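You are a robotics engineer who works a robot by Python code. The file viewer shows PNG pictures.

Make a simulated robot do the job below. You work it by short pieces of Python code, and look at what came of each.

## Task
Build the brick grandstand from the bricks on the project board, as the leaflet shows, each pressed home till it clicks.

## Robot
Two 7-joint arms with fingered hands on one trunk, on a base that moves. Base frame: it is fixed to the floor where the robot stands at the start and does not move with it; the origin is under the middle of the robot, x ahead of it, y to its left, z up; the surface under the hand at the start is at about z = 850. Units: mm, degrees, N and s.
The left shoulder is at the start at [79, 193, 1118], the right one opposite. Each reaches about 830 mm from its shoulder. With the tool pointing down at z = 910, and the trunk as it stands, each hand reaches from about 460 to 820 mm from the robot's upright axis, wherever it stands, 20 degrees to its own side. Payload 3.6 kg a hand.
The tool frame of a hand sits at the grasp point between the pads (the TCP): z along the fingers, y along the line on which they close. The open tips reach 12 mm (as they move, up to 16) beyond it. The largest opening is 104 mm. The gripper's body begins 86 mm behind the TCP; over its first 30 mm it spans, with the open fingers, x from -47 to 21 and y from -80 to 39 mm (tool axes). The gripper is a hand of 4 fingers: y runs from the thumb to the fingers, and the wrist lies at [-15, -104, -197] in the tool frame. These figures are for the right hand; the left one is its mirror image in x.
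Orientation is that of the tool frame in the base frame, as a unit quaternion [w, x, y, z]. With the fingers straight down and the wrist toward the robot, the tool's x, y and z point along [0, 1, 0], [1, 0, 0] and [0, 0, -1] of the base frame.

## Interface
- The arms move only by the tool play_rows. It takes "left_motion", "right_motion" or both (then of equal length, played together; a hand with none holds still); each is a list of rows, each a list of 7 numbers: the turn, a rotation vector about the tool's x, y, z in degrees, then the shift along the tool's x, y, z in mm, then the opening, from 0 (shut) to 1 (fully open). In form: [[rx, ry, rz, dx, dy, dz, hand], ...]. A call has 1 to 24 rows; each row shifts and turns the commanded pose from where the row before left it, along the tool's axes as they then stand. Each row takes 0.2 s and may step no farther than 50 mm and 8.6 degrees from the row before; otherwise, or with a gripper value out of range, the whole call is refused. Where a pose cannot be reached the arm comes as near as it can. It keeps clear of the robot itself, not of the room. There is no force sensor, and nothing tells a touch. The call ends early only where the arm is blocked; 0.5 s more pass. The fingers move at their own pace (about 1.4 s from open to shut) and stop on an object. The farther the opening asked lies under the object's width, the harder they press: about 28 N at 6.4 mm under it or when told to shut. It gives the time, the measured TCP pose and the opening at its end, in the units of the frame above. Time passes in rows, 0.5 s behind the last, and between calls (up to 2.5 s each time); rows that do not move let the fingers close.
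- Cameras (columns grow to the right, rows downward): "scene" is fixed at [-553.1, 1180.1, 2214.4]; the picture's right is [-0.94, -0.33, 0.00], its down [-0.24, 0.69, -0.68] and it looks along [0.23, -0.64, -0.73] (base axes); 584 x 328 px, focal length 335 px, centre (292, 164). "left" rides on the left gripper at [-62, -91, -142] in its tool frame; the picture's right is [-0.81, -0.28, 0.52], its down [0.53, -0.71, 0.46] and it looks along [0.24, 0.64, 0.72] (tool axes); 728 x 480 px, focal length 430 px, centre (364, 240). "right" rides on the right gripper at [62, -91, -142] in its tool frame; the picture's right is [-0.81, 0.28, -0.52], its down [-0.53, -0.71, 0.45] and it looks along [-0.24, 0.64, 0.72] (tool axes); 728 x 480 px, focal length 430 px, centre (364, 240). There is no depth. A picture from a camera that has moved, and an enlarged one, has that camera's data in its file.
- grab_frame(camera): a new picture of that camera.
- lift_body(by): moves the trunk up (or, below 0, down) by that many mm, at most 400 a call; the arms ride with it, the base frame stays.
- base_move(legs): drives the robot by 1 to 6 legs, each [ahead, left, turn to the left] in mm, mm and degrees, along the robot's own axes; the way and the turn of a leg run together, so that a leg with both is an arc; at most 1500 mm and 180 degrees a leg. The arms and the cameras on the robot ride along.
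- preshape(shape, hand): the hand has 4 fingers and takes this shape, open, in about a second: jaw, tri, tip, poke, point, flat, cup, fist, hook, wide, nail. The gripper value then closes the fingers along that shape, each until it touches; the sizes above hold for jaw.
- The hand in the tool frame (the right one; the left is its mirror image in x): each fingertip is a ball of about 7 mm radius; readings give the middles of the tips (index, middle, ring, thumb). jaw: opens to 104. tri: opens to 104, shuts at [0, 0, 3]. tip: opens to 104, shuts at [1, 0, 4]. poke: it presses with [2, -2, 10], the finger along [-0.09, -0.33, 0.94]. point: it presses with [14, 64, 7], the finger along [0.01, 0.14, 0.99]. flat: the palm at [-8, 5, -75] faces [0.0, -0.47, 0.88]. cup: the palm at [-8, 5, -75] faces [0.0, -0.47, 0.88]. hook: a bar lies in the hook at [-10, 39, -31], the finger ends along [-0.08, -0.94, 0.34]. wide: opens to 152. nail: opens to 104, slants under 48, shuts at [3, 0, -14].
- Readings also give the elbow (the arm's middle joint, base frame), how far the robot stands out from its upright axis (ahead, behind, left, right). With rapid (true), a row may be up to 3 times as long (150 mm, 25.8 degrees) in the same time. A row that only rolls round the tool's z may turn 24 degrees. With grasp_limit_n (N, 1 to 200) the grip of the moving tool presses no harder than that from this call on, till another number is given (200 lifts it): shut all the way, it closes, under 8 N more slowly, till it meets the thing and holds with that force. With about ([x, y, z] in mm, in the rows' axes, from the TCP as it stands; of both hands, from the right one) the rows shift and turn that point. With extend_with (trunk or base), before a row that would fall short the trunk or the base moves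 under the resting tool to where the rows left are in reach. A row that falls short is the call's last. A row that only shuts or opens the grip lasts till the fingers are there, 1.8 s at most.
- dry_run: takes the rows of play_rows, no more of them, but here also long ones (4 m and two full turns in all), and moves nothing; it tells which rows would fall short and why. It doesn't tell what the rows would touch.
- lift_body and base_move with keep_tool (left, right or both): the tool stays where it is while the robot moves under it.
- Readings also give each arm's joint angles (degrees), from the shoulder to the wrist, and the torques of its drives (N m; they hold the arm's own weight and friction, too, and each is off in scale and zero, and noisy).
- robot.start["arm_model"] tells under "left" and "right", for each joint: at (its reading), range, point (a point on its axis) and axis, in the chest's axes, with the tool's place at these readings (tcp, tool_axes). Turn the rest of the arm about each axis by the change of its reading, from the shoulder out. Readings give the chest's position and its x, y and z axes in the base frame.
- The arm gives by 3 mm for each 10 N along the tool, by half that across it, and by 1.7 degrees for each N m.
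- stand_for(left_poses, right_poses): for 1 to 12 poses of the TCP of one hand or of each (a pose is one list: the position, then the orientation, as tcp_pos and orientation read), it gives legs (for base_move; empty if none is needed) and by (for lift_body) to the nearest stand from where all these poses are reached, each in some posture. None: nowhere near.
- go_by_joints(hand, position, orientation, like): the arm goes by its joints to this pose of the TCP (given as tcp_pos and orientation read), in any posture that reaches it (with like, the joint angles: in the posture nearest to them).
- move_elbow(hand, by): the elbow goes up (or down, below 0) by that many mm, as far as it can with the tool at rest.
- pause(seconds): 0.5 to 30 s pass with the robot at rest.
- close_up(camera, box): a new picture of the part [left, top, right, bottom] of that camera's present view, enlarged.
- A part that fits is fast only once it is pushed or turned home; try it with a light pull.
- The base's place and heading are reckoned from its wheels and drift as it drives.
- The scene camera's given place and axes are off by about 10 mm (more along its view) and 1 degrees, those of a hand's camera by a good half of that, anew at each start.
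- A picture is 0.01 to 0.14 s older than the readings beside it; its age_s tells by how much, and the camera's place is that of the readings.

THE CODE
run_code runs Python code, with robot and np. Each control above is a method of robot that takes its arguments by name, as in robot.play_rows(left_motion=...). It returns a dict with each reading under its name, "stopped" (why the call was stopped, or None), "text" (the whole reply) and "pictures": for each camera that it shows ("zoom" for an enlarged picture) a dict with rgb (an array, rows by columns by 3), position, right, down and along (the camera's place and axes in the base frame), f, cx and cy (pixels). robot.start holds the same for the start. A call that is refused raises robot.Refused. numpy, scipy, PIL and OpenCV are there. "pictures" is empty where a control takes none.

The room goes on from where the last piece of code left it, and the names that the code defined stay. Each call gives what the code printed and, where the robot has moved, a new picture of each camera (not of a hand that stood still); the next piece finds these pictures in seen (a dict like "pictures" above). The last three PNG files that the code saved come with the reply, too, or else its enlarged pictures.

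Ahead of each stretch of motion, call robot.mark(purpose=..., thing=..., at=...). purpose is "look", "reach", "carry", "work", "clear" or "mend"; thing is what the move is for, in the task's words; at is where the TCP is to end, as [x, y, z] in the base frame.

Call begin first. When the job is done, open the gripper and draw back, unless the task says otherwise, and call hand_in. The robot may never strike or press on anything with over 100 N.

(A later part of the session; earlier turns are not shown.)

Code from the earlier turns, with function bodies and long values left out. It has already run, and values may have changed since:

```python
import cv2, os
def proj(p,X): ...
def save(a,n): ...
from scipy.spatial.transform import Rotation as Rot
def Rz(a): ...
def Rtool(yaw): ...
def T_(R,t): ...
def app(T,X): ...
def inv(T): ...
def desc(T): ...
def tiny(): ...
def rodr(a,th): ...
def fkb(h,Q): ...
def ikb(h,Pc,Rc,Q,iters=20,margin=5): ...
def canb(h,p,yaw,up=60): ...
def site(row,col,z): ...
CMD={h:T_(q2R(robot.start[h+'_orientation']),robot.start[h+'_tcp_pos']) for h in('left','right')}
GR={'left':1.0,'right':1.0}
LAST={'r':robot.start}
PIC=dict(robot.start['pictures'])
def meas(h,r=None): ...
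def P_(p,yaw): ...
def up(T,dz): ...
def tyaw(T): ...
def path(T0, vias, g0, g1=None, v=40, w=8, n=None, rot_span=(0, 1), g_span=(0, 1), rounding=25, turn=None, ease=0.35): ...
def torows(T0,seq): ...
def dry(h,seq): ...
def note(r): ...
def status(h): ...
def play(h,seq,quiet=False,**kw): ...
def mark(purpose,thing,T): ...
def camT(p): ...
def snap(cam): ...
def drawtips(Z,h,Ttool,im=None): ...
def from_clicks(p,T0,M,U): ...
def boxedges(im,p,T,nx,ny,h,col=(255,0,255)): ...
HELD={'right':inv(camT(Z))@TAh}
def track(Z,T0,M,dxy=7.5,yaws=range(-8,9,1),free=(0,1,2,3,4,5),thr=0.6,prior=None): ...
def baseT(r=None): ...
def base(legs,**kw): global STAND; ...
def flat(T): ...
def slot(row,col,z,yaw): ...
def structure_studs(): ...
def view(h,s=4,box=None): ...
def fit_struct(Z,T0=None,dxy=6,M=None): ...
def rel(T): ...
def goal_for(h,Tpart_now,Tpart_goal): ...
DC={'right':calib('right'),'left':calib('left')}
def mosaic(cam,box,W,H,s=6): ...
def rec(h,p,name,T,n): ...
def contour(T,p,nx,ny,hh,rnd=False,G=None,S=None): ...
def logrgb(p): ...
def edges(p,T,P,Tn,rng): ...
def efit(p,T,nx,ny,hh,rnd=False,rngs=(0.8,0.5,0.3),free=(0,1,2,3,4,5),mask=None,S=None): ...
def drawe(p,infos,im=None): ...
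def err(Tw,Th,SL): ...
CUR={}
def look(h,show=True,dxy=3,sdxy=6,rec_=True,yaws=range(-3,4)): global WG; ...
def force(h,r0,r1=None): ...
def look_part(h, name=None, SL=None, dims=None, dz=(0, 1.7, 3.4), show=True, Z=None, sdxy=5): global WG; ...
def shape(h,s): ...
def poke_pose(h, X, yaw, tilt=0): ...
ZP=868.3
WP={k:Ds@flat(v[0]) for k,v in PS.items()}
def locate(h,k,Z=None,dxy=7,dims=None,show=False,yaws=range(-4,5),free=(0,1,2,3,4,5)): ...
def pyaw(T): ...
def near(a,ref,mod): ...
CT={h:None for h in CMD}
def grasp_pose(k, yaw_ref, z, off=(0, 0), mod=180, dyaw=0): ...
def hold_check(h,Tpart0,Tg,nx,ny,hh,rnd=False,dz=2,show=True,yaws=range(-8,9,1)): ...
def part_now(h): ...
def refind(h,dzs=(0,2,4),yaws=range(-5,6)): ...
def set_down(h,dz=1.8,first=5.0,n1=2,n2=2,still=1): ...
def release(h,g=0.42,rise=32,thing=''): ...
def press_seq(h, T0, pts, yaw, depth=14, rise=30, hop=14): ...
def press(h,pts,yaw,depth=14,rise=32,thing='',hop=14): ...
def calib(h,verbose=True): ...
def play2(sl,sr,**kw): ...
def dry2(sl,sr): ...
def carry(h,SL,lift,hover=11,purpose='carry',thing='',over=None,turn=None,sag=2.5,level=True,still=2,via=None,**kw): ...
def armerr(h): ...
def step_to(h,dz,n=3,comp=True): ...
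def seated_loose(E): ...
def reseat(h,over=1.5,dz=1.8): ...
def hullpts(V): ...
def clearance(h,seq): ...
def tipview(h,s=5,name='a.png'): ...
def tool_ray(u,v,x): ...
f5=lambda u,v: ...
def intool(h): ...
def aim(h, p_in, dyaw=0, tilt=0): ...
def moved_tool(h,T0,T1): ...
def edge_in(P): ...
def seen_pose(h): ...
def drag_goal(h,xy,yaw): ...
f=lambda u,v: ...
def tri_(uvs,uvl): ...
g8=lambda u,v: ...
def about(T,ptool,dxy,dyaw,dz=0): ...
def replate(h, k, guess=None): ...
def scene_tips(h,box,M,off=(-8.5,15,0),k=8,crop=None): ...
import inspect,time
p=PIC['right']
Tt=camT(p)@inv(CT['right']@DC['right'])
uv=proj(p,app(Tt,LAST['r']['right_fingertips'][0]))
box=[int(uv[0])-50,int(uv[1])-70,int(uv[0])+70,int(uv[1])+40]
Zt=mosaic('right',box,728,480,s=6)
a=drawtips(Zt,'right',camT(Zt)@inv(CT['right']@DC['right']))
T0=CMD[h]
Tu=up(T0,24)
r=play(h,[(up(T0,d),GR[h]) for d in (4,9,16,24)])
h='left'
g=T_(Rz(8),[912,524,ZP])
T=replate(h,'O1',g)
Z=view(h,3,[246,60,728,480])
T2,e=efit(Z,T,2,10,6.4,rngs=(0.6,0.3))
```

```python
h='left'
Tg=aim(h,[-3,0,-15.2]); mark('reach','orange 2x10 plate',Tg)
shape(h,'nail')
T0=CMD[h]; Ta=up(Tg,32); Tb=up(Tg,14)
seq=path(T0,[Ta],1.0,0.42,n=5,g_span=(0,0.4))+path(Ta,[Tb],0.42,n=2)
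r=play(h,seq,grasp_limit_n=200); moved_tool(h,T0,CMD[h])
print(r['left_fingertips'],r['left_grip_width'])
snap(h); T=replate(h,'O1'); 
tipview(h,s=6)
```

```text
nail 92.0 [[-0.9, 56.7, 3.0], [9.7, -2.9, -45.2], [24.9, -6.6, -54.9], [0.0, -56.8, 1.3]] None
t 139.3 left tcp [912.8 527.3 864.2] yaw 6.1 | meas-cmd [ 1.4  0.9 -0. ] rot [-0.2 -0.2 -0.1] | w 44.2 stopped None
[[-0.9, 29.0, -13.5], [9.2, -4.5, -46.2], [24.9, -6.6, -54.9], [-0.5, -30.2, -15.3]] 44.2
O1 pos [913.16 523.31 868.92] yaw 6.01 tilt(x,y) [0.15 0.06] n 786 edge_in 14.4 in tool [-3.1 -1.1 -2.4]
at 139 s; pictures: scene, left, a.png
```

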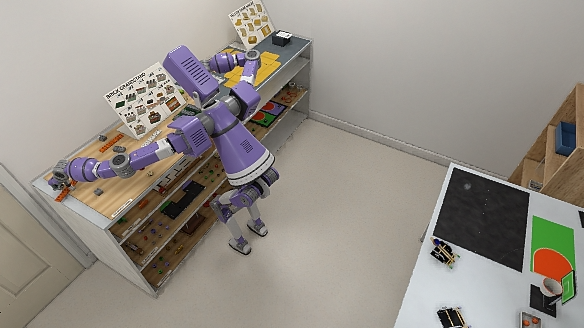

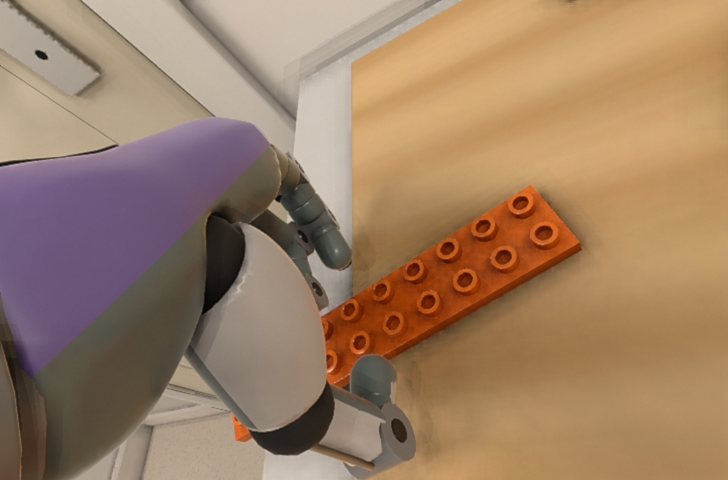

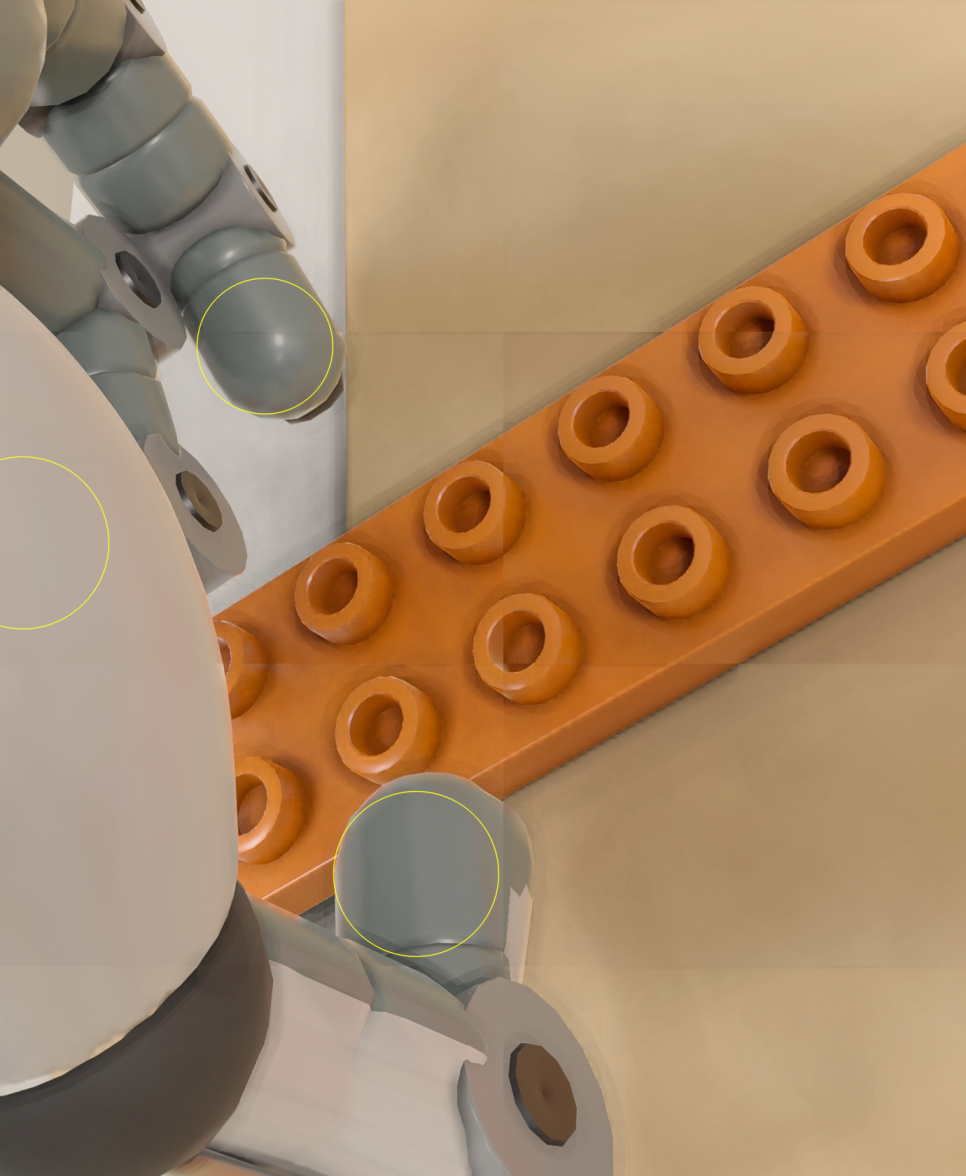

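```python
h='left'
box=[270,170,500,450]; Zt=mosaic(h,box,728,480,s=6)
Tt=camT(Zt)@inv(CT[h]@DC[h])
def back(Z,uv,x):
    C=inv(Tt)@camT(Z); d=C[:3,:3]@np.array([(uv[0]-Z['cx'])/Z['f'],(uv[1]-Z['cy'])/Z['f'],1]); o=C[:3,3]
    return o+d*(x-o[0])/d[0]
k=1/0.7
for nm,uv,xs in [('idx nail mid',(318,408),(-0.9,0,1)),('idx nail L',(290,421),(2,3,4)),('idx nail R',(343,388),(-3,-4,-5)),('idx DIP screw',(258,187),(-7,-8,-9)),('thumb IP screw',(543,1094),(-8,-9,-10)),('thumb tip',(455,775),(-0.5,1)),('thumb back end',(522,888),(-7,-8))]:
    print(nm,[back(Zt,(uv[0]*k,uv[1]*k),x).round(1).tolist() for x in xs])
a=np.clip(255*(Zt['rgb']/255.)**0.6,0,255).astype(np.uint8)
save(np.hstack([cv2.resize(a[330:680,230:580],None,fx=2,fy=2,interpolation=cv2.INTER_CUBIC),cv2.resize(a[1080:1430,450:800],None,fx=2,fy=2,interpolation=cv2.INTER_CUBIC)]),'a.png')
```

```text
idx nail mid [[-0.9, 24.9, -5.5], [-0.0, 26.7, -3.4], [1.0, 28.7, -1.1]]
idx nail L [[2.0, 24.4, -6.8], [3.0, 26.3, -4.6], [4.0, 28.2, -2.4]]
idx nail R [[-3.0, 28.0, -2.3], [-4.0, 25.9, -4.8], [-5.0, 23.8, -7.3]]
idx DIP screw [[-7.0, 46.1, -16.4], [-8.0, 43.5, -18.7], [-9.0, 40.9, -21.1]]
thumb IP screw [[-8.0, -52.1, -22.3], [-9.0, -52.9, -24.6], [-10.0, -53.6, -26.9]]
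thumb tip [[-0.5, -16.9, -1.1], [1.0, -15.0, 2.4]]
thumb back end [[-7.0, -33.6, -10.9], [-8.0, -34.7, -13.4]]
at 139 s; pictures: a.png
```

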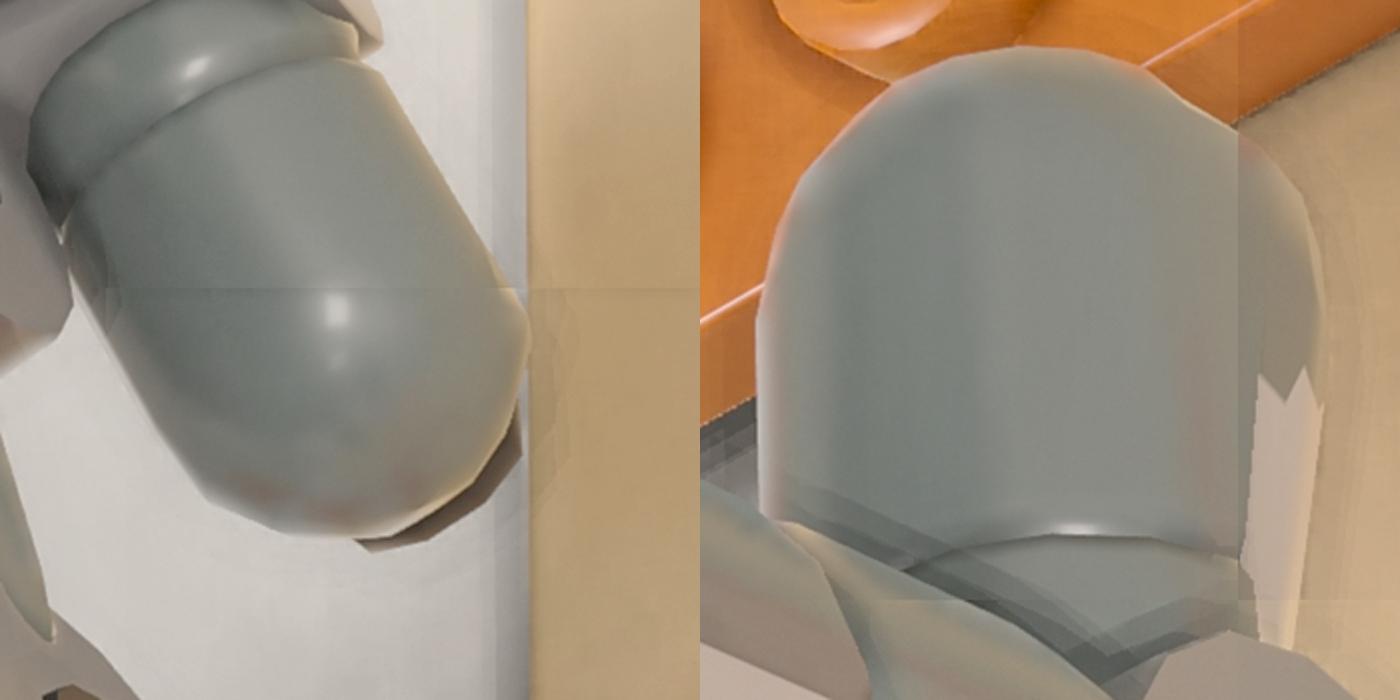

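```python
h='left'; r0=LAST['r']; T0=CMD[h]
Tg=aim(h,[-0.7,0,-15.8]); print(Tg[:3,3]-T0[:3,3])
r=play(h,path(T0,[Tg],0.42,n=4)+[(Tg,0.42)]); moved_tool(h,T0,Tg)
print(r['left_fingertips'],r['left_grip_width'],'F',force(h,r0).round(1))
snap(h); T=replate(h,'O1'); 
tipview(h,s=5)
```

```text
[ -0.79367841  -2.48528017 -13.37260483]
t 140.3 left tcp [911.6 527.1 852.8] yaw 6.2 | meas-cmd [1.  3.2 1.9] rot [-0.2 -0.2 -0.1] | w 44.2 stopped None
[[-0.9, 29.0, -13.5], [9.2, -4.5, -46.2], [24.9, -6.6, -54.9], [-0.5, -30.2, -15.3]] 44.2 F [ 0.8 -0.2 -0.7]
O1 pos [912.04 522.79 868.48] yaw 6.02 tilt(x,y) [ 0.06 -0.06] n 741 edge_in 15.1 in tool [ -1.5   0.5 -15.1]
at 140 s; pictures: scene, left, a.png
```

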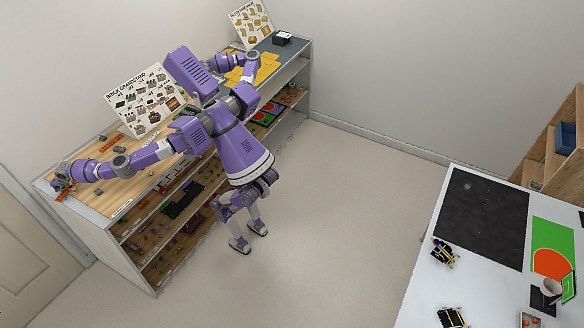

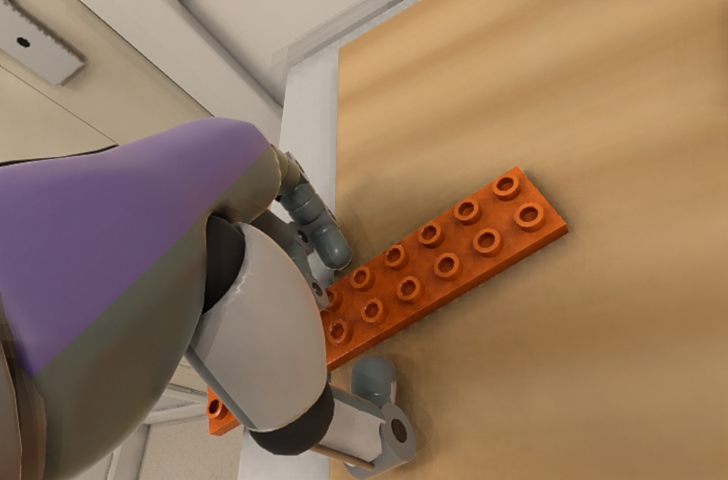

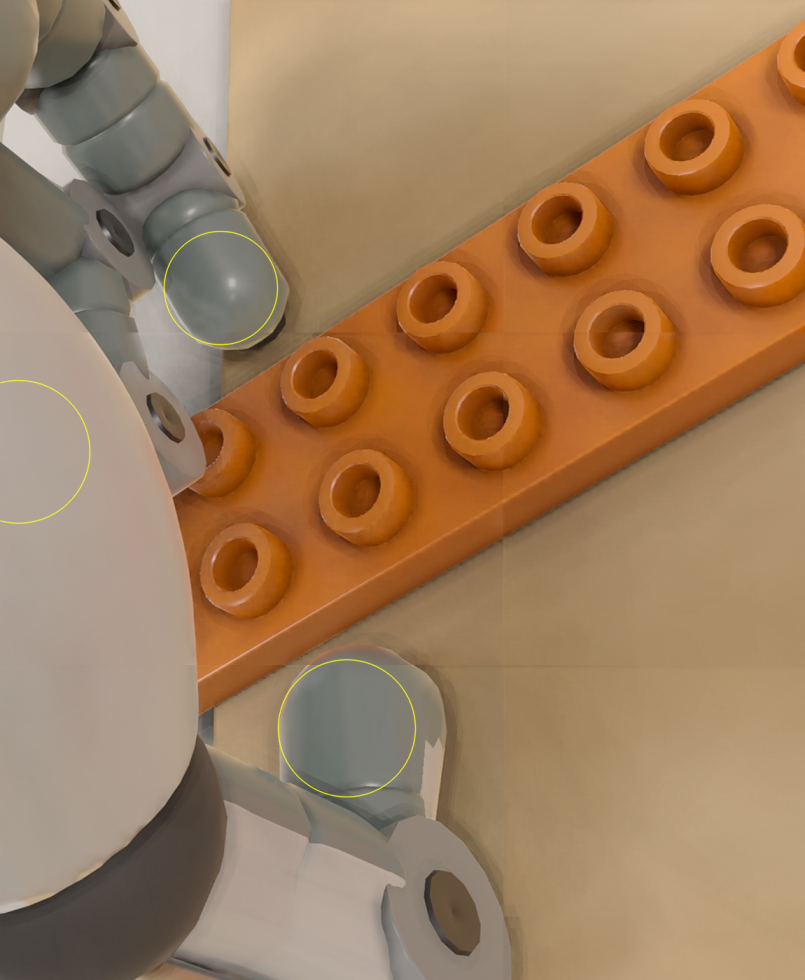

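```python
h='left'
Zt=mosaic(h,[270,170,500,450],728,480,s=5); Tt=camT(Zt)@inv(CT[h]@DC[h])
for nm,uv,xs in [('mid screw2',(165,415),(0,1,2,3)),('mid screw1',(115,230),(0,1,2,3))]:
    print(nm,[back(Zt,(uv[0]/0.7,uv[1]/0.7),x).round(1).tolist() for x in xs])
r1=LAST['r']; T0=CMD[h]; Tg=up(T0,-1.6)
r=play(h,[(Tg,0.42)]); moved_tool(h,T0,Tg)
print(r['left_fingertips'],r['left_grip_width'],'F',force(h,r1).round(1),force(h,r0).round(1))
snap(h); T=replate(h,'O1'); tiny()
```

```text
mid screw2 [[0.0, 0.0, -33.6], [1.0, 1.6, -31.8], [2.0, 3.1, -30.0], [3.0, 4.6, -28.2]]
mid screw1 [[-0.0, 26.4, -34.0], [1.0, 28.3, -32.2], [2.0, 30.3, -30.3], [3.0, 32.3, -28.5]]
t 140.9 left tcp [911.5 527.2 852.6] yaw 6.2 | meas-cmd [0.9 3.3 3.3] rot [-0.2 -0.2 -0.1] | w 44.2 stopped None
[[-0.9, 29.0, -13.5], [9.2, -4.5, -46.2], [24.9, -6.6, -54.9], [-0.5, -30.2, -15.3]] 44.2 F [-0.2 -0.1  2. ] [ 0.6 -0.2  1.2]
O1 pos [912.08 522.77 868.42] yaw 6.01 tilt(x,y) [ 0.07 -0.07] n 753 edge_in 15.1 in tool [ -1.6   0.6 -15.2]
at 141 s; pictures: scene, _.png
```

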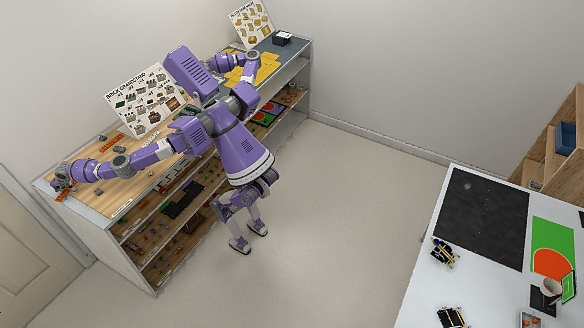

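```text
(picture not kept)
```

```python
h='left'; r1=LAST['r']; T0=CMD[h]; Tg=up(T0,-0.3)
r=play(h,[(Tg,0.0)],grasp_limit_n=3); moved_tool(h,T0,Tg)
FR=[(r['time'],r['pictures']['left']['rgb'])]
print(r['left_fingertips'],r['left_grip_width'],'F',force(h,r0).round(1))
for i in range(11):
    q=robot.grab_frame(camera='left'); FR.append((q.get('time'),q['pictures']['left']['rgb']))
print(q.keys(),[f[0] for f in FR])
def film(FR,box=(300,220,440,420),k=2.4,cols=4,name='a.png'):
    ims=[cv2.resize(np.clip(255*(f[1][box[1]:box[3],box[0]:box[2]]/255.)**0.65,0,255).astype(np.uint8),None,fx=k,fy=k,interpolation=cv2.INTER_CUBIC) for f in FR]
    while len(ims)%cols: ims.append(ims[0]*0)
    save(np.vstack([np.hstack(ims[i:i+cols]) for i in range(0,len(ims),cols)]),name)
film(FR)
```

```text
t 141.6 left tcp [912.4 525.  852.1] yaw 6.2 | meas-cmd [1.8 1.1 3.1] rot [-0.2 -0.3 -0.1] | w 32.9 stopped None
Traceback (most recent call last):
  File "code100", line 3, in <module>
    FR=[(r['time'],r['pictures']['left']['rgb'])]
                   ~~~~~~~~~~~~~^^^^^^^^
KeyError: 'left'
at 142 s; pictures: scene, left
```

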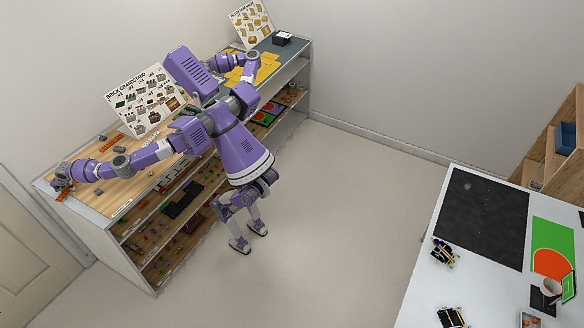

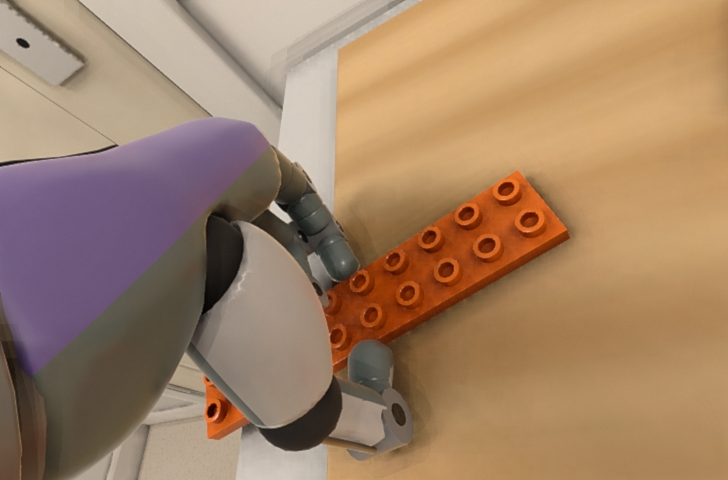

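```python
h='left'
print(r['left_fingertips'],r['left_grip_width'],'F',force(h,r0).round(1))
def film(FR,box=(300,220,440,420),k=2.4,cols=4,name='a.png'):
    ims=[cv2.resize(np.clip(255*(f[box[1]:box[3],box[0]:box[2]]/255.)**0.65,0,255).astype(np.uint8),None,fx=k,fy=k,interpolation=cv2.INTER_CUBIC) for f in FR]
    while len(ims)%cols: ims.append(ims[0]*0)
    save(np.vstack([np.hstack(ims[i:i+cols]) for i in range(0,len(ims),cols)]),name)
q=snap(h); print(list(q.keys()))
T=replate(h,'O1'); tipview(h,s=6)
```

```text
[[-2.8, 20.9, -13.5], [9.2, -4.5, -46.2], [24.9, -6.6, -54.9], [-2.1, -23.8, -14.8]] 32.9 F [2.  0.5 1.3]
['stopped', 'text', 'taken', 'pictures']
O1 pos [911.64 523.09 868.57] yaw 5.87 tilt(x,y) [ 0.05 -0.03] n 702 edge_in 14.9 in tool [ -0.7  -1.1 -15.3]
at 142 s; pictures: a.png
```

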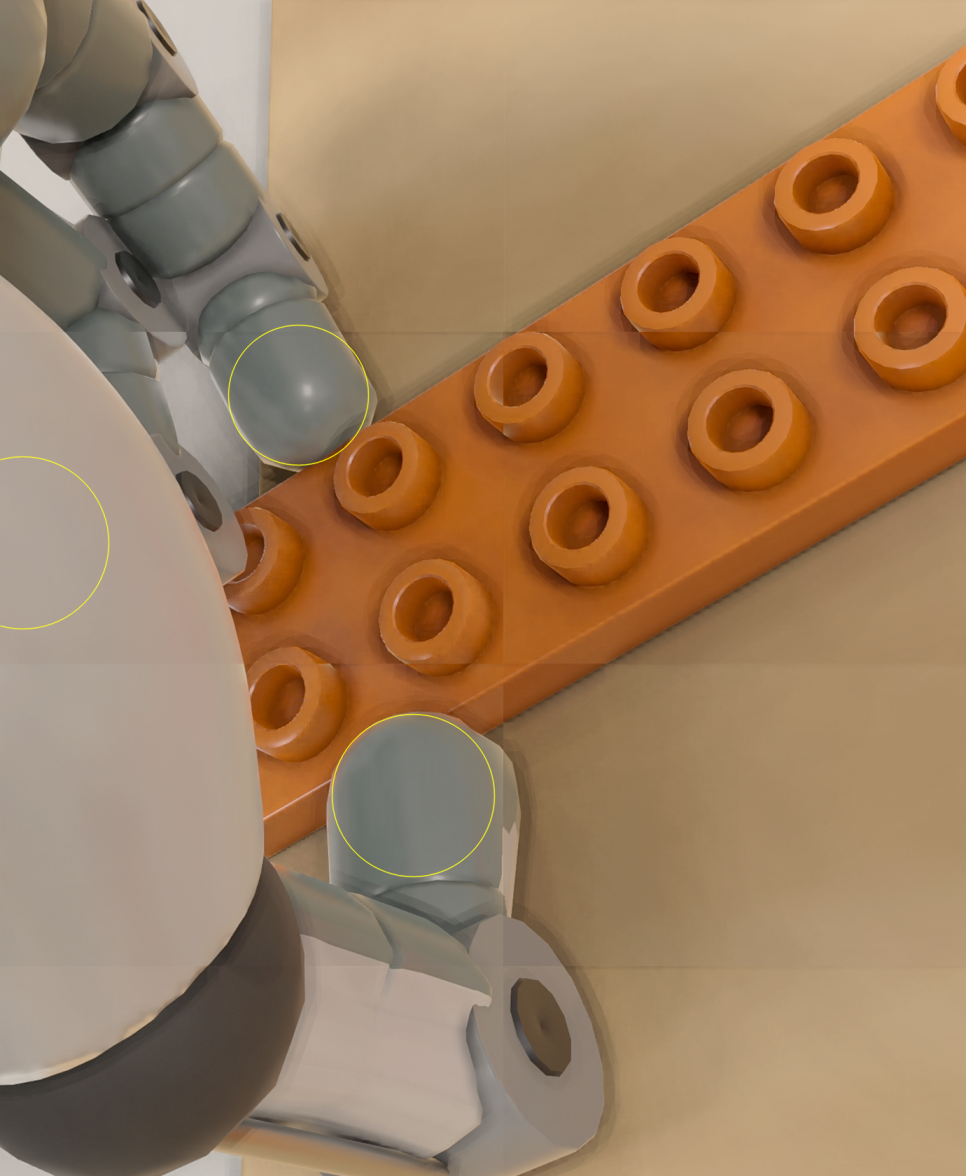

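```python
h='left'; T0=CMD[h]; Tu=up(T0,22); mark('carry','orange 2x10 plate',Tu)
I0=intool(h).copy()
r=play(h,[(up(T0,d),0.0) for d in (6,14,22)])
print(r['left_fingertips'],r['left_grip_width'])
tipview(h,s=5)
```

```text
t 142.8 left tcp [910.  526.5 871.9] yaw 6.2 | meas-cmd [-0.6  2.6  0.9] rot [-0.2 -0.1 -0.1] | w 18.8 stopped None
[[-2.8, 13.7, -13.8], [9.2, -3.0, -53.4], [25.2, -5.7, -61.8], [-2.2, -17.7, -16.5]] 18.8
at 144 s; pictures: scene, left, a.png
```

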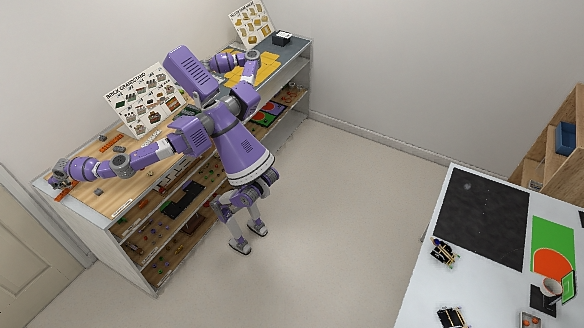

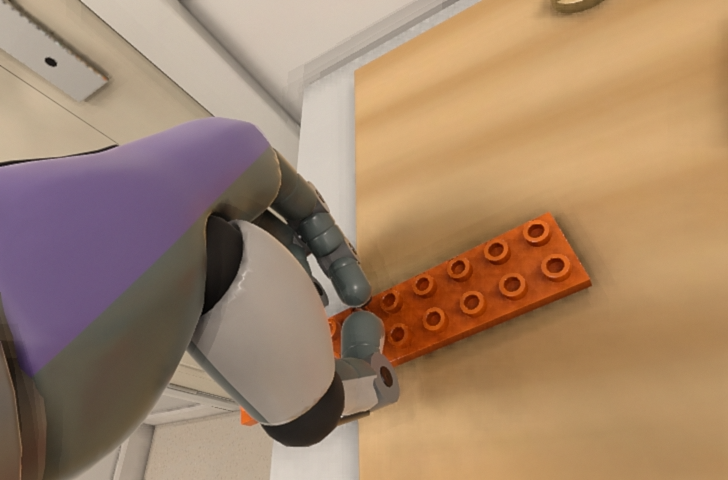

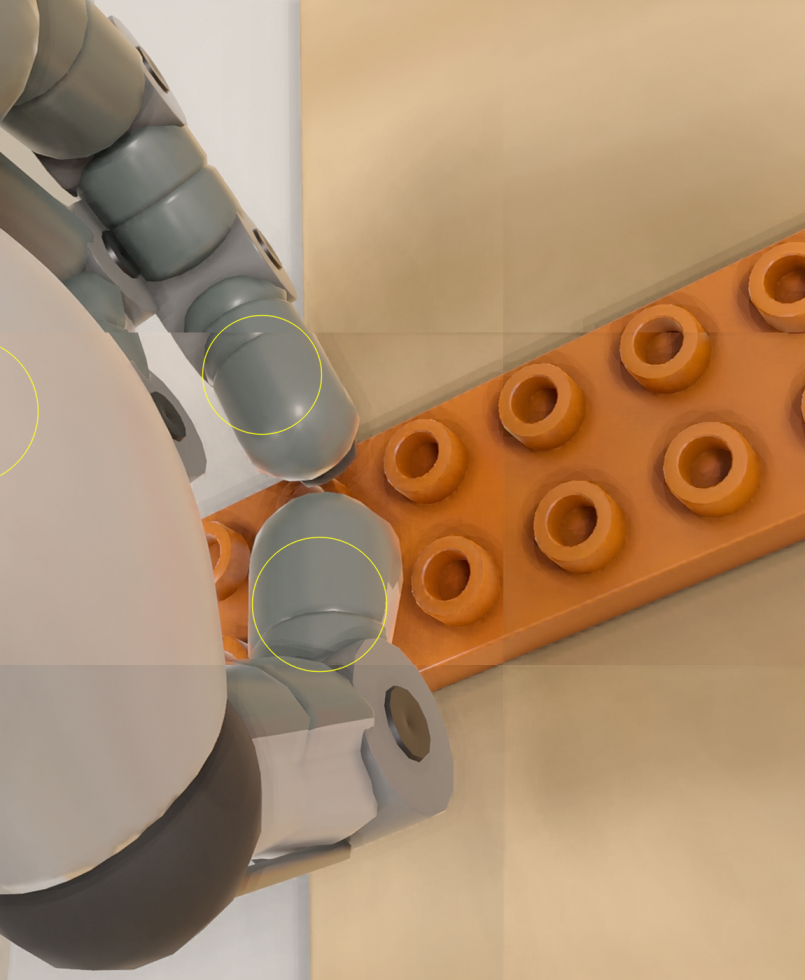

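```python
h='left'; snap(h)
T=replate(h,'O1',T_(Rz(4),[911,523,ZP])); WP['O1']=T
print(r['text'])
Z=view(h,3,[246,60,728,480]); T2,e=efit(Z,T,2,10,6.4,rngs=(0.6,0.3))
save(cv2.resize(drawe(Z,[e]),None,fx=0.7,fy=0.7,interpolation=cv2.INTER_AREA),'a.png')
print(robot.start.keys())
```

```text
O1 pos [910.23 523.14 868.8 ] yaw -0.87 tilt(x,y) [ 0.11 -0.07] n 620 edge_in 15.1 in tool [-1.7 -1.5  4.9]
time: 142.8
left_tcp_pos: [910.0, 526.5, 871.9]
left_orientation: [0.002, 0.668, 0.744, -0.001]
left_grip_width: 18.8
left_shape: nail
left_fingertips: [[-2.8, 13.7, -13.8], [9.2, -3.0, -53.4], [25.2, -5.7, -61.8], [-2.2, -17.7, -16.5]]
left_joint angles: [100.2, 72.0, -66.1, 43.6, 87.8, -50.9, -7.5]
left_joint torques: [10.3, 6.6, 4.56, 0.98, 0.14, 0.69, 0.03]
left_elbow: [530.3, 442.0, 1084.9]
right_tcp_pos: [588.7, -409.3, 959.7]
right_orientation: [-0.001, 0.954, 0.3, -0.002]
right_grip_width: 0.0
right_shape: poke
right_fingertips: [[2.1, 0.8, 2.7], [-9.1, -4.2, -47.9], [-25.1, -6.6, -55.6], [5.2, -2.8, -40.6]]
right_joint angles: [148.2, 65.8, -113.9, 119.6, -117.4, 85.5, -88.6]
right_joint torques: [11.12, -5.28, 5.34, -2.34, -0.81, -0.02, -0.19]
right_elbow: [265.4, -464.2, 1176.9]
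left joints allow a turn about the tool's z of: [10.0, -80.0]
trunk travel left (down, up): [-351.0, 185.0]
robot x, y, heading: [198.4, 44.4, -17.9]
stands out: [591.0, 273.0, 731.0, 538.0]
chest position: [253.7, 25.9, 1128.7]
chest axes: [[0.8112, -0.2604, -0.5236], [0.3057, 0.9521, 0.0], [0.4986, -0.1601, 0.8519]]
dict_keys(['stopped', 'text', 'time', 'left_tcp_pos', 'left_orientation', 'left_grip_width', 'left_shape', 'left_fingertips', 'left_joint angles', 'left_joint torques', 'left_elbow', 'right_tcp_pos', 'right_orientation', 'right_grip_width', 'right_shape', 'right_fingertips', 'right_joint angles', 'right_joint torques', 'right_elbow', 'trunk travel left (down, up)', 'robot x, y, heading', 'stands out', 'chest position', 'chest axes', 'pictures', 'arm_model'])
at 144 s; pictures: a.png
```

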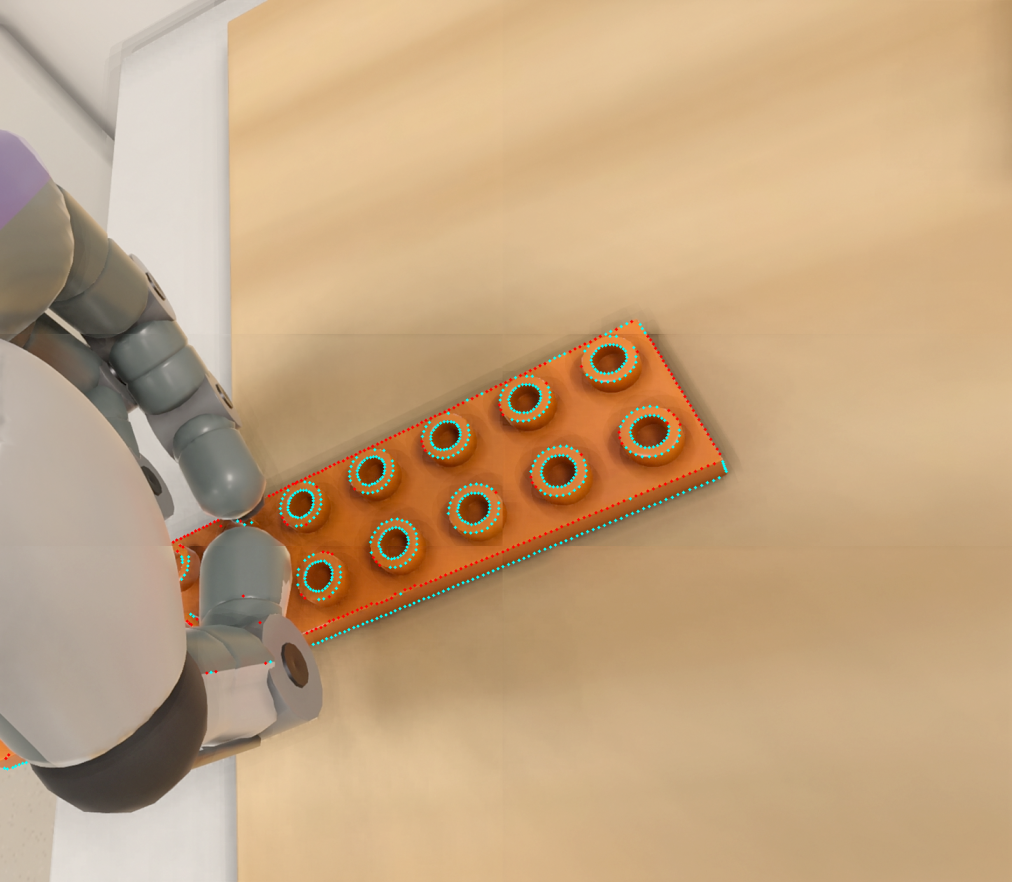

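```python
h='left'; r0=LAST['r']; T0=CMD[h]
Tg=aim(h,[-2.0,-1.2,-17.6],dyaw=7); print(Tg[:3,3]-T0[:3,3],tyaw(Tg),Tg[:3,3])
mark('mend','orange 2x10 plate',Tg)
r=play(h,[(T0,0.42)]+path(T0,[Tg],0.42,n=4)+[(Tg,0.42)],grasp_limit_n=3); moved_tool(h,T0,Tg); HELD[h][:3,3]+=inv(CT[h]@DC[h])[:3,:3]@[0,0,2.3]
print(r['left_fingertips'],r['left_grip_width'],'F',force(h,r0).round(1))
snap(h); T=replate(h,'O1'); tiny()
```

```text
[ -0.30144505   0.30748808 -22.46141204] 6.341679490938463 [910.27330529 524.21357118 848.50116415]
t 145.5 left tcp [911.2 525.3 852.9] yaw 6.2 | meas-cmd [0.9 1.1 4.4] rot [-0.2 -0.3 -0.2] | w 43.2 stopped None
[[-1.3, 29.4, -13.8], [8.4, -2.9, -47.1], [25.0, -7.0, -55.5], [-1.4, -30.1, -14.4]] 43.2 F [ 0.2 -0.   3.7]
O1 pos [910.74 523.52 869.72] yaw -0.81 tilt(x,y) [-0.02 -0.11] n 699 edge_in 14.7 in tool [ -1.2  -1.5 -15. ]
at 146 s; pictures: scene, left, _.png
```

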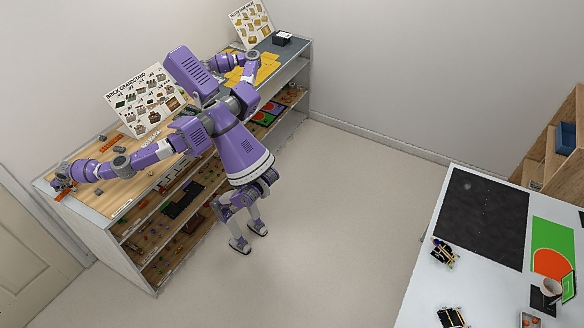

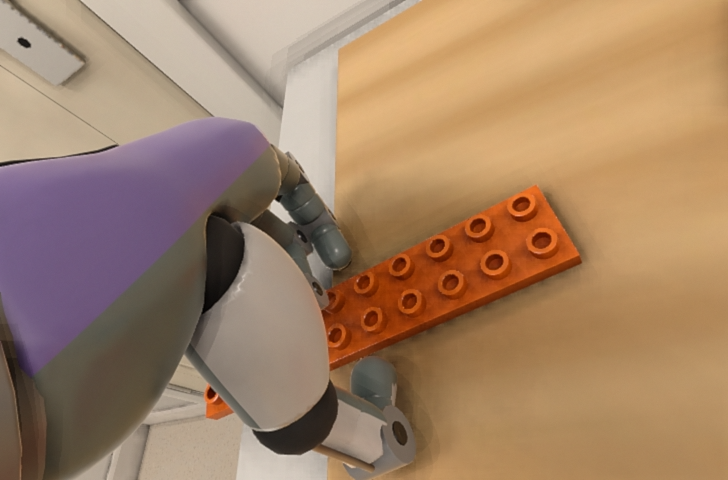

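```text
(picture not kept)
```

```python
h='left'; T0=CMD[h]; Tg=up(T0,-0.1)
def tips(r,h): t=r[h+'_fingertips']; return 't %.1f w %.1f idx %s th %s ring z %.1f'%(r['time'],r[h+'_grip_width'],t[0],t[3],t[2][2])
def fr(h): return robot.grab_frame(camera=h)['pictures'][h]['rgb']
FR=[]
r=play(h,[(Tg,0.0)],quiet=True); print(tips(r,h),force(h,r0).round(1),r[h+'_tcp_pos']); FR.append(fr(h))
for i in range(3):
    r=robot.pause(seconds=0.5); note(r); print(tips(r,h),force(h,r0).round(1),r[h+'_tcp_pos']); FR.append(fr(h))
film(FR,name='b.png')
snap(h); T=replate(h,'O1'); tipview(h,s=6)
```

```text
t 146.2 w 32.1 idx [-2.0, 21.7, -13.9] th [-1.4, -24.2, -15.3] ring z -55.5 [1.7 1.3 4.3] [911.7, 525.0, 852.6]
t 146.8 w 27.9 idx [-3.1, 15.0, -14.6] th [-2.2, -28.2, -14.4] ring z -55.5 [0.5 1.1 5.2] [911.2, 525.7, 852.6]
t 147.3 w 24.9 idx [-2.8, 14.8, -13.8] th [-1.0, -26.3, -15.4] ring z -58.4 [0.1 0.8 4.9] [911.1, 525.2, 852.4]
t 147.8 w 23.7 idx [-2.8, 14.8, -13.8] th [-2.1, -24.9, -14.7] ring z -60.2 [1.2 0.5 5.2] [909.8, 524.8, 852.5]
O1 pos [905.59 521.61 868.13] yaw 4.30 tilt(x,y) [-0.02 -0.01] n 707 edge_in 17.5 in tool [ -2.3  -6.4 -15.2]
at 148 s; pictures: scene, left, b.png, a.png
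```

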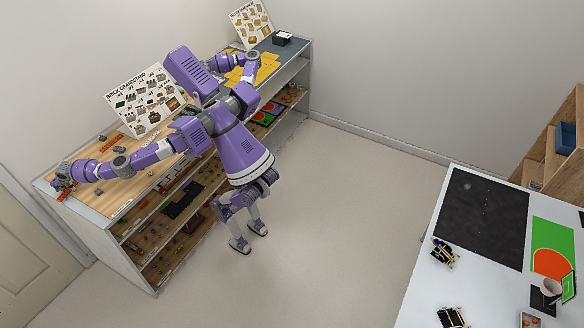

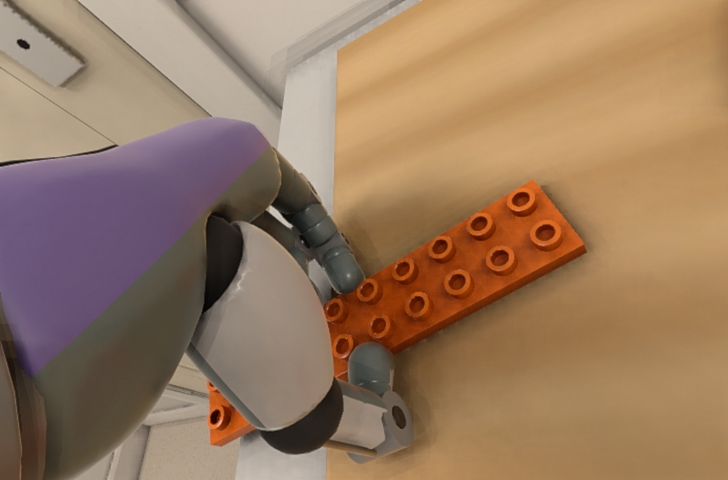

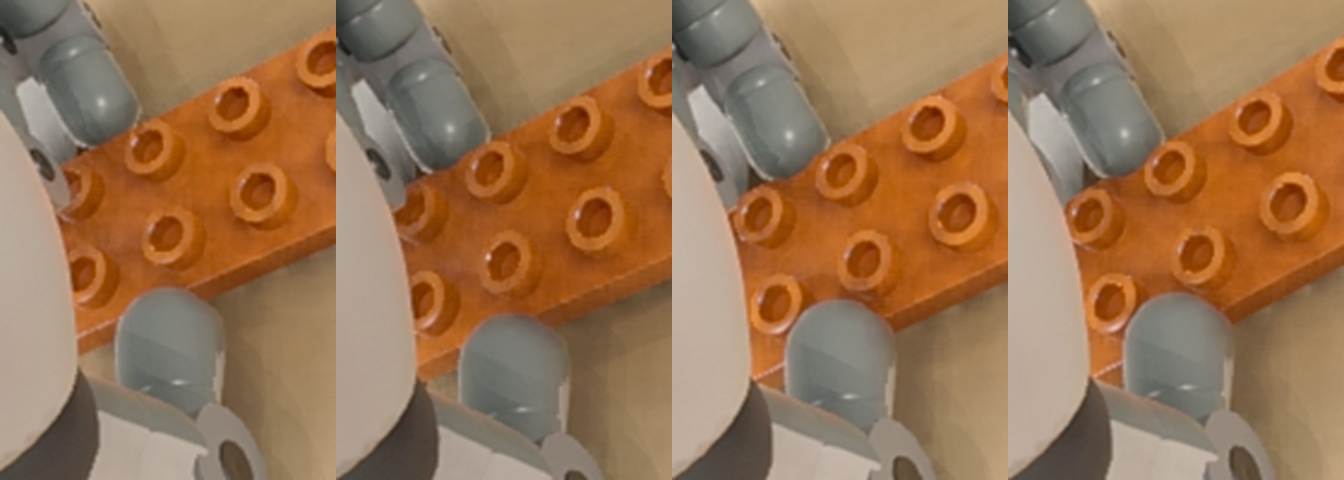

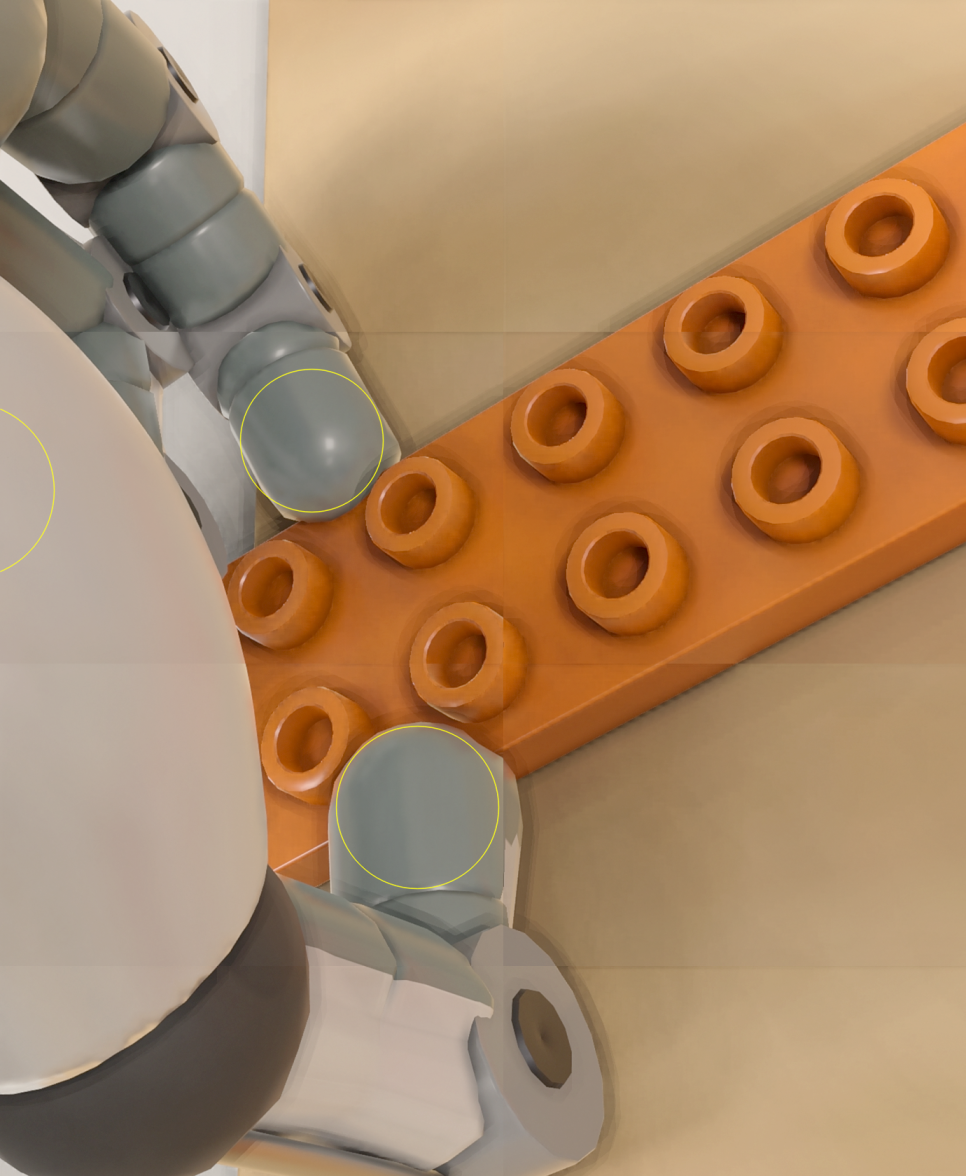

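```python
h='left'; T0=CMD[h]; Tu=up(T0,7); mark('carry','orange 2x10 plate',up(T0,30))
r=play(h,[(T0,0.0),(up(T0,3.5),0.0),(Tu,0.0)],quiet=True); print(tips(r,h),force(h,r0).round(1),r[h+'_tcp_pos'])
snap(h); refind(h,dzs=(0,2,4)); print(desc(seen_pose(h))); tipview(h,s=6)
```

```text
t 148.9 w 17.3 idx [-5.0, 10.2, -13.9] th [-1.2, -22.8, -14.6] ring z -61.6 [ 1.  -0.2 -0.4] [911.2, 524.3, 858.7]
refind n 682 d [-5.3   0.02 -4.32] rot [-2.58  0.62 -0.48] in tool [ -2.1 -11.7 -10.9]
pos [900.35 520.12 868.63] yaw 3.74 tilt(x,y) [0.75 2.57]
at 149 s; pictures: scene, left, a.png
```

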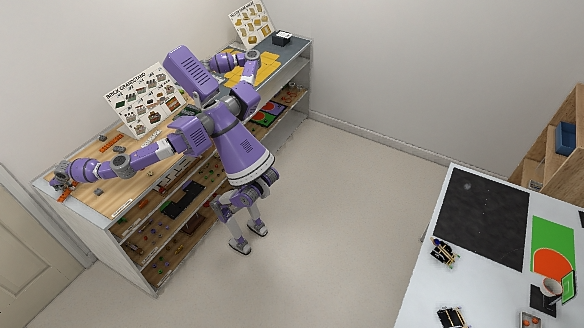

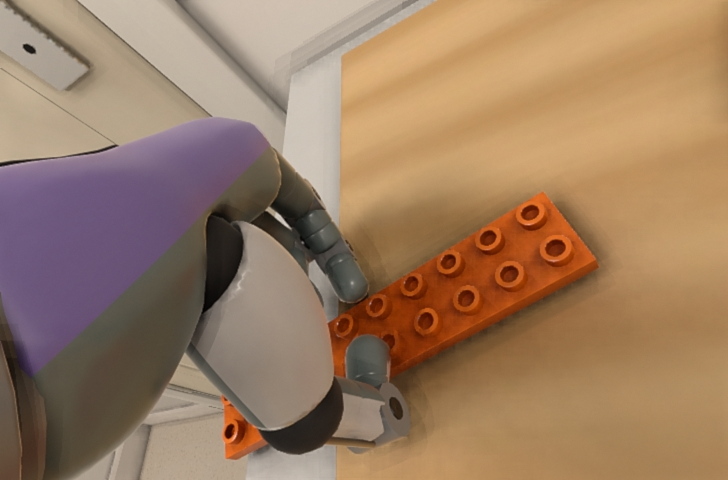

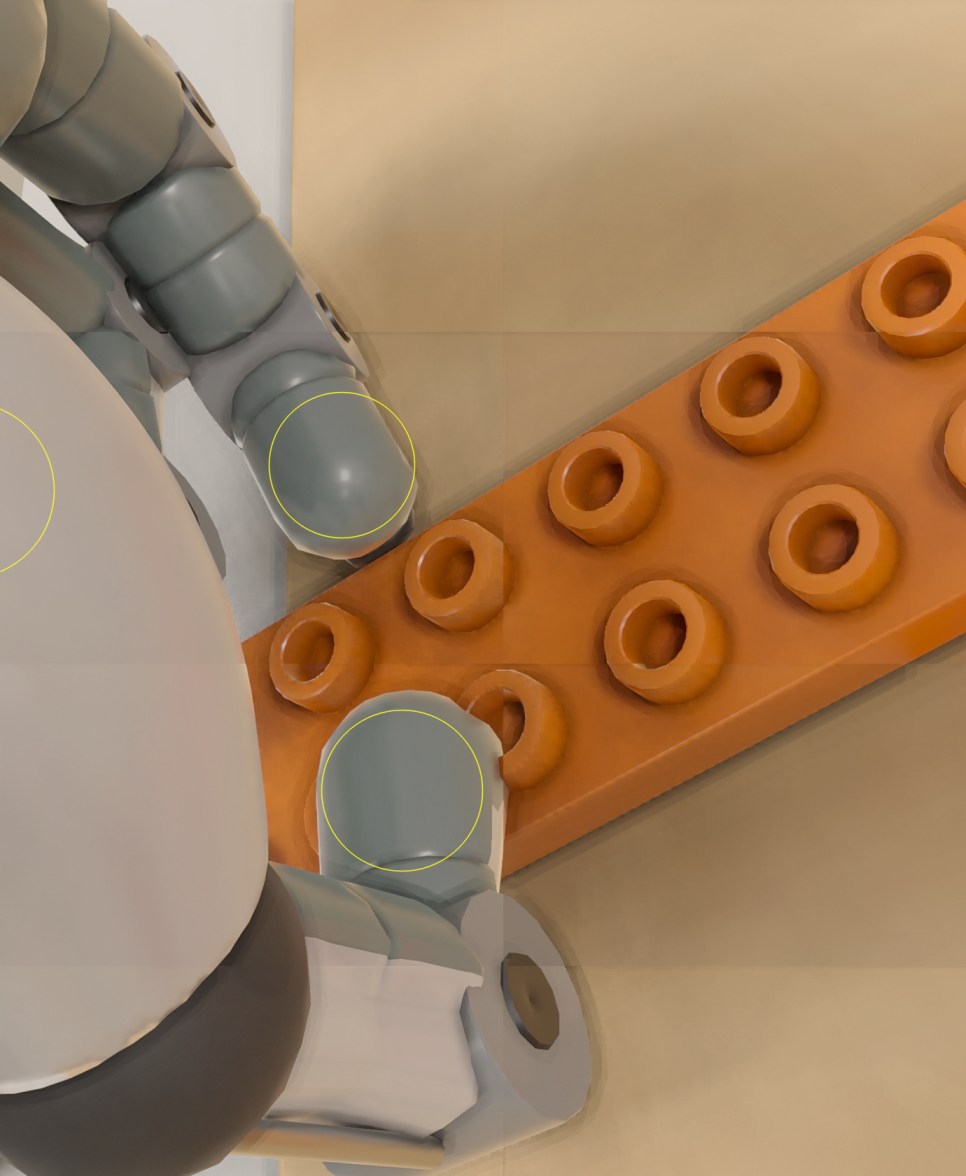

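```python
h='left'; T0=CMD[h]
Tw=flat(CMD[h]@intool(h)); y=pyaw(Tw)+1.5; R=Rtool(y)@Rot.from_euler('x',-0.5,degrees=True).as_matrix()
p=Tw[:3,3]-R@np.array([-2.2,-1.2,0]); p[2]=849.4; Tg=T_(R,p); print(p,y)
mark('mend','orange 2x10 plate',Tg)
Ta=Tg.copy(); Ta[2,3]=T0[2,3]
r=play(h,[(T0,0.42)]+path(T0,[Ta],0.42,n=2)+path(Ta,[Tg],0.42,n=2)+[(Tg,0.42)],grasp_limit_n=1); moved_tool(h,T0,Tg)
print(tips(r,h),'F',force(h,r0).round(1))
snap(h); T=replate(h,'O1',T_(Rz(3.7),[900.3,520,ZP])); tiny()
```

```text
[899.87498208 523.13389961 849.4       ] 5.5828553165905985
t 151.0 left tcp [899.7 524.4 852. ] yaw 5.6 | meas-cmd [-0.2  1.3  2.6] rot [-0.  0.  0.] | w 43.2 stopped None
t 151.0 w 43.2 idx [-1.5, 29.3, -14.4] th [-0.7, -29.8, -15.1] ring z -55.1 F [ 0.6 -0.8  1.8]
O1 pos [899.95 520.47 869.76] yaw 1.90 tilt(x,y) [ 0.11 -0.06] n 741 edge_in 19.8 in tool [ -2.1  -1.5 -14.9]
at 151 s; pictures: scene, left, _.png
```

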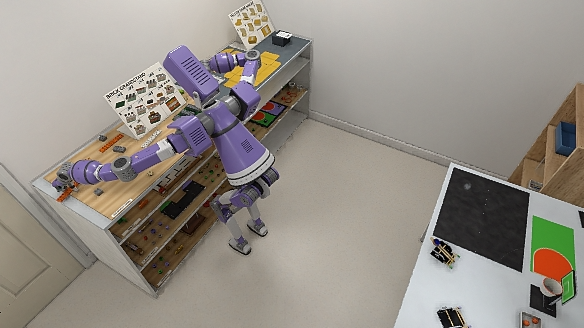

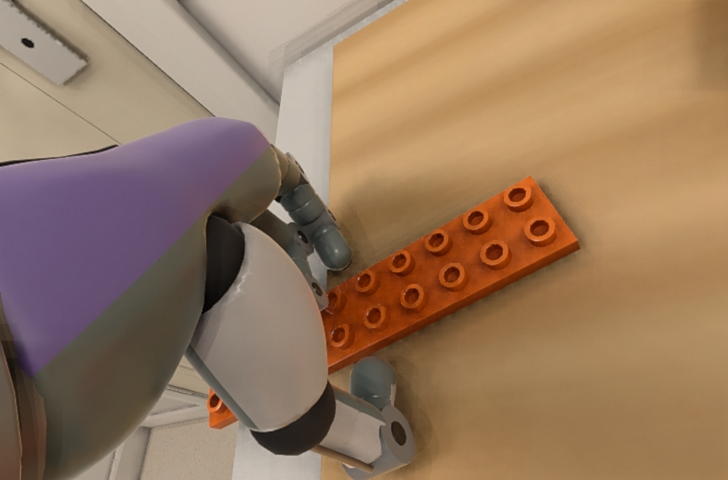

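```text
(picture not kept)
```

```python
h='left'; T0=CMD[h]; Tg=up(T0,-0.3)
FR=[]
r=play(h,[(Tg,0.0)],quiet=True,grasp_limit_n=1); print(tips(r,h),force(h,r0).round(1),r[h+'_tcp_pos']); FR.append(fr(h))
for i in range(3):
    r=robot.pause(seconds=0.5); note(r); print(tips(r,h),force(h,r0).round(1),r[h+'_tcp_pos']); FR.append(fr(h))
film(FR,name='b.png')
snap(h); T=replate(h,'O1'); tipview(h,s=6)
```

```text
t 151.7 w 33.1 idx [-2.0, 21.6, -13.8] th [-1.3, -26.0, -15.5] ring z -55.1 [ 1.5 -0.4  2.2] [900.1, 524.4, 852.2]
t 152.2 w 28.1 idx [-3.2, 14.9, -14.3] th [-2.6, -28.4, -14.4] ring z -55.1 [1.5 0.1 2.9] [900.2, 524.4, 852.4]
t 152.7 w 26.7 idx [-2.7, 14.7, -13.5] th [-1.4, -28.1, -15.2] ring z -56.3 [-0.6  0.6  3.5] [898.6, 525.0, 852.5]
t 153.2 w 26.6 idx [-2.7, 14.7, -13.5] th [-1.4, -28.1, -15.2] ring z -57.2 [-0.5  0.4  3.3] [898.8, 524.7, 852.5]
O1 pos [894.53 518.23 868.37] yaw 0.73 tilt(x,y) [0.04 0.03] n 728 edge_in 23.0 in tool [ -4.7  -6.7 -15. ]
at 153 s; pictures: scene, left, b.png, a.png
```

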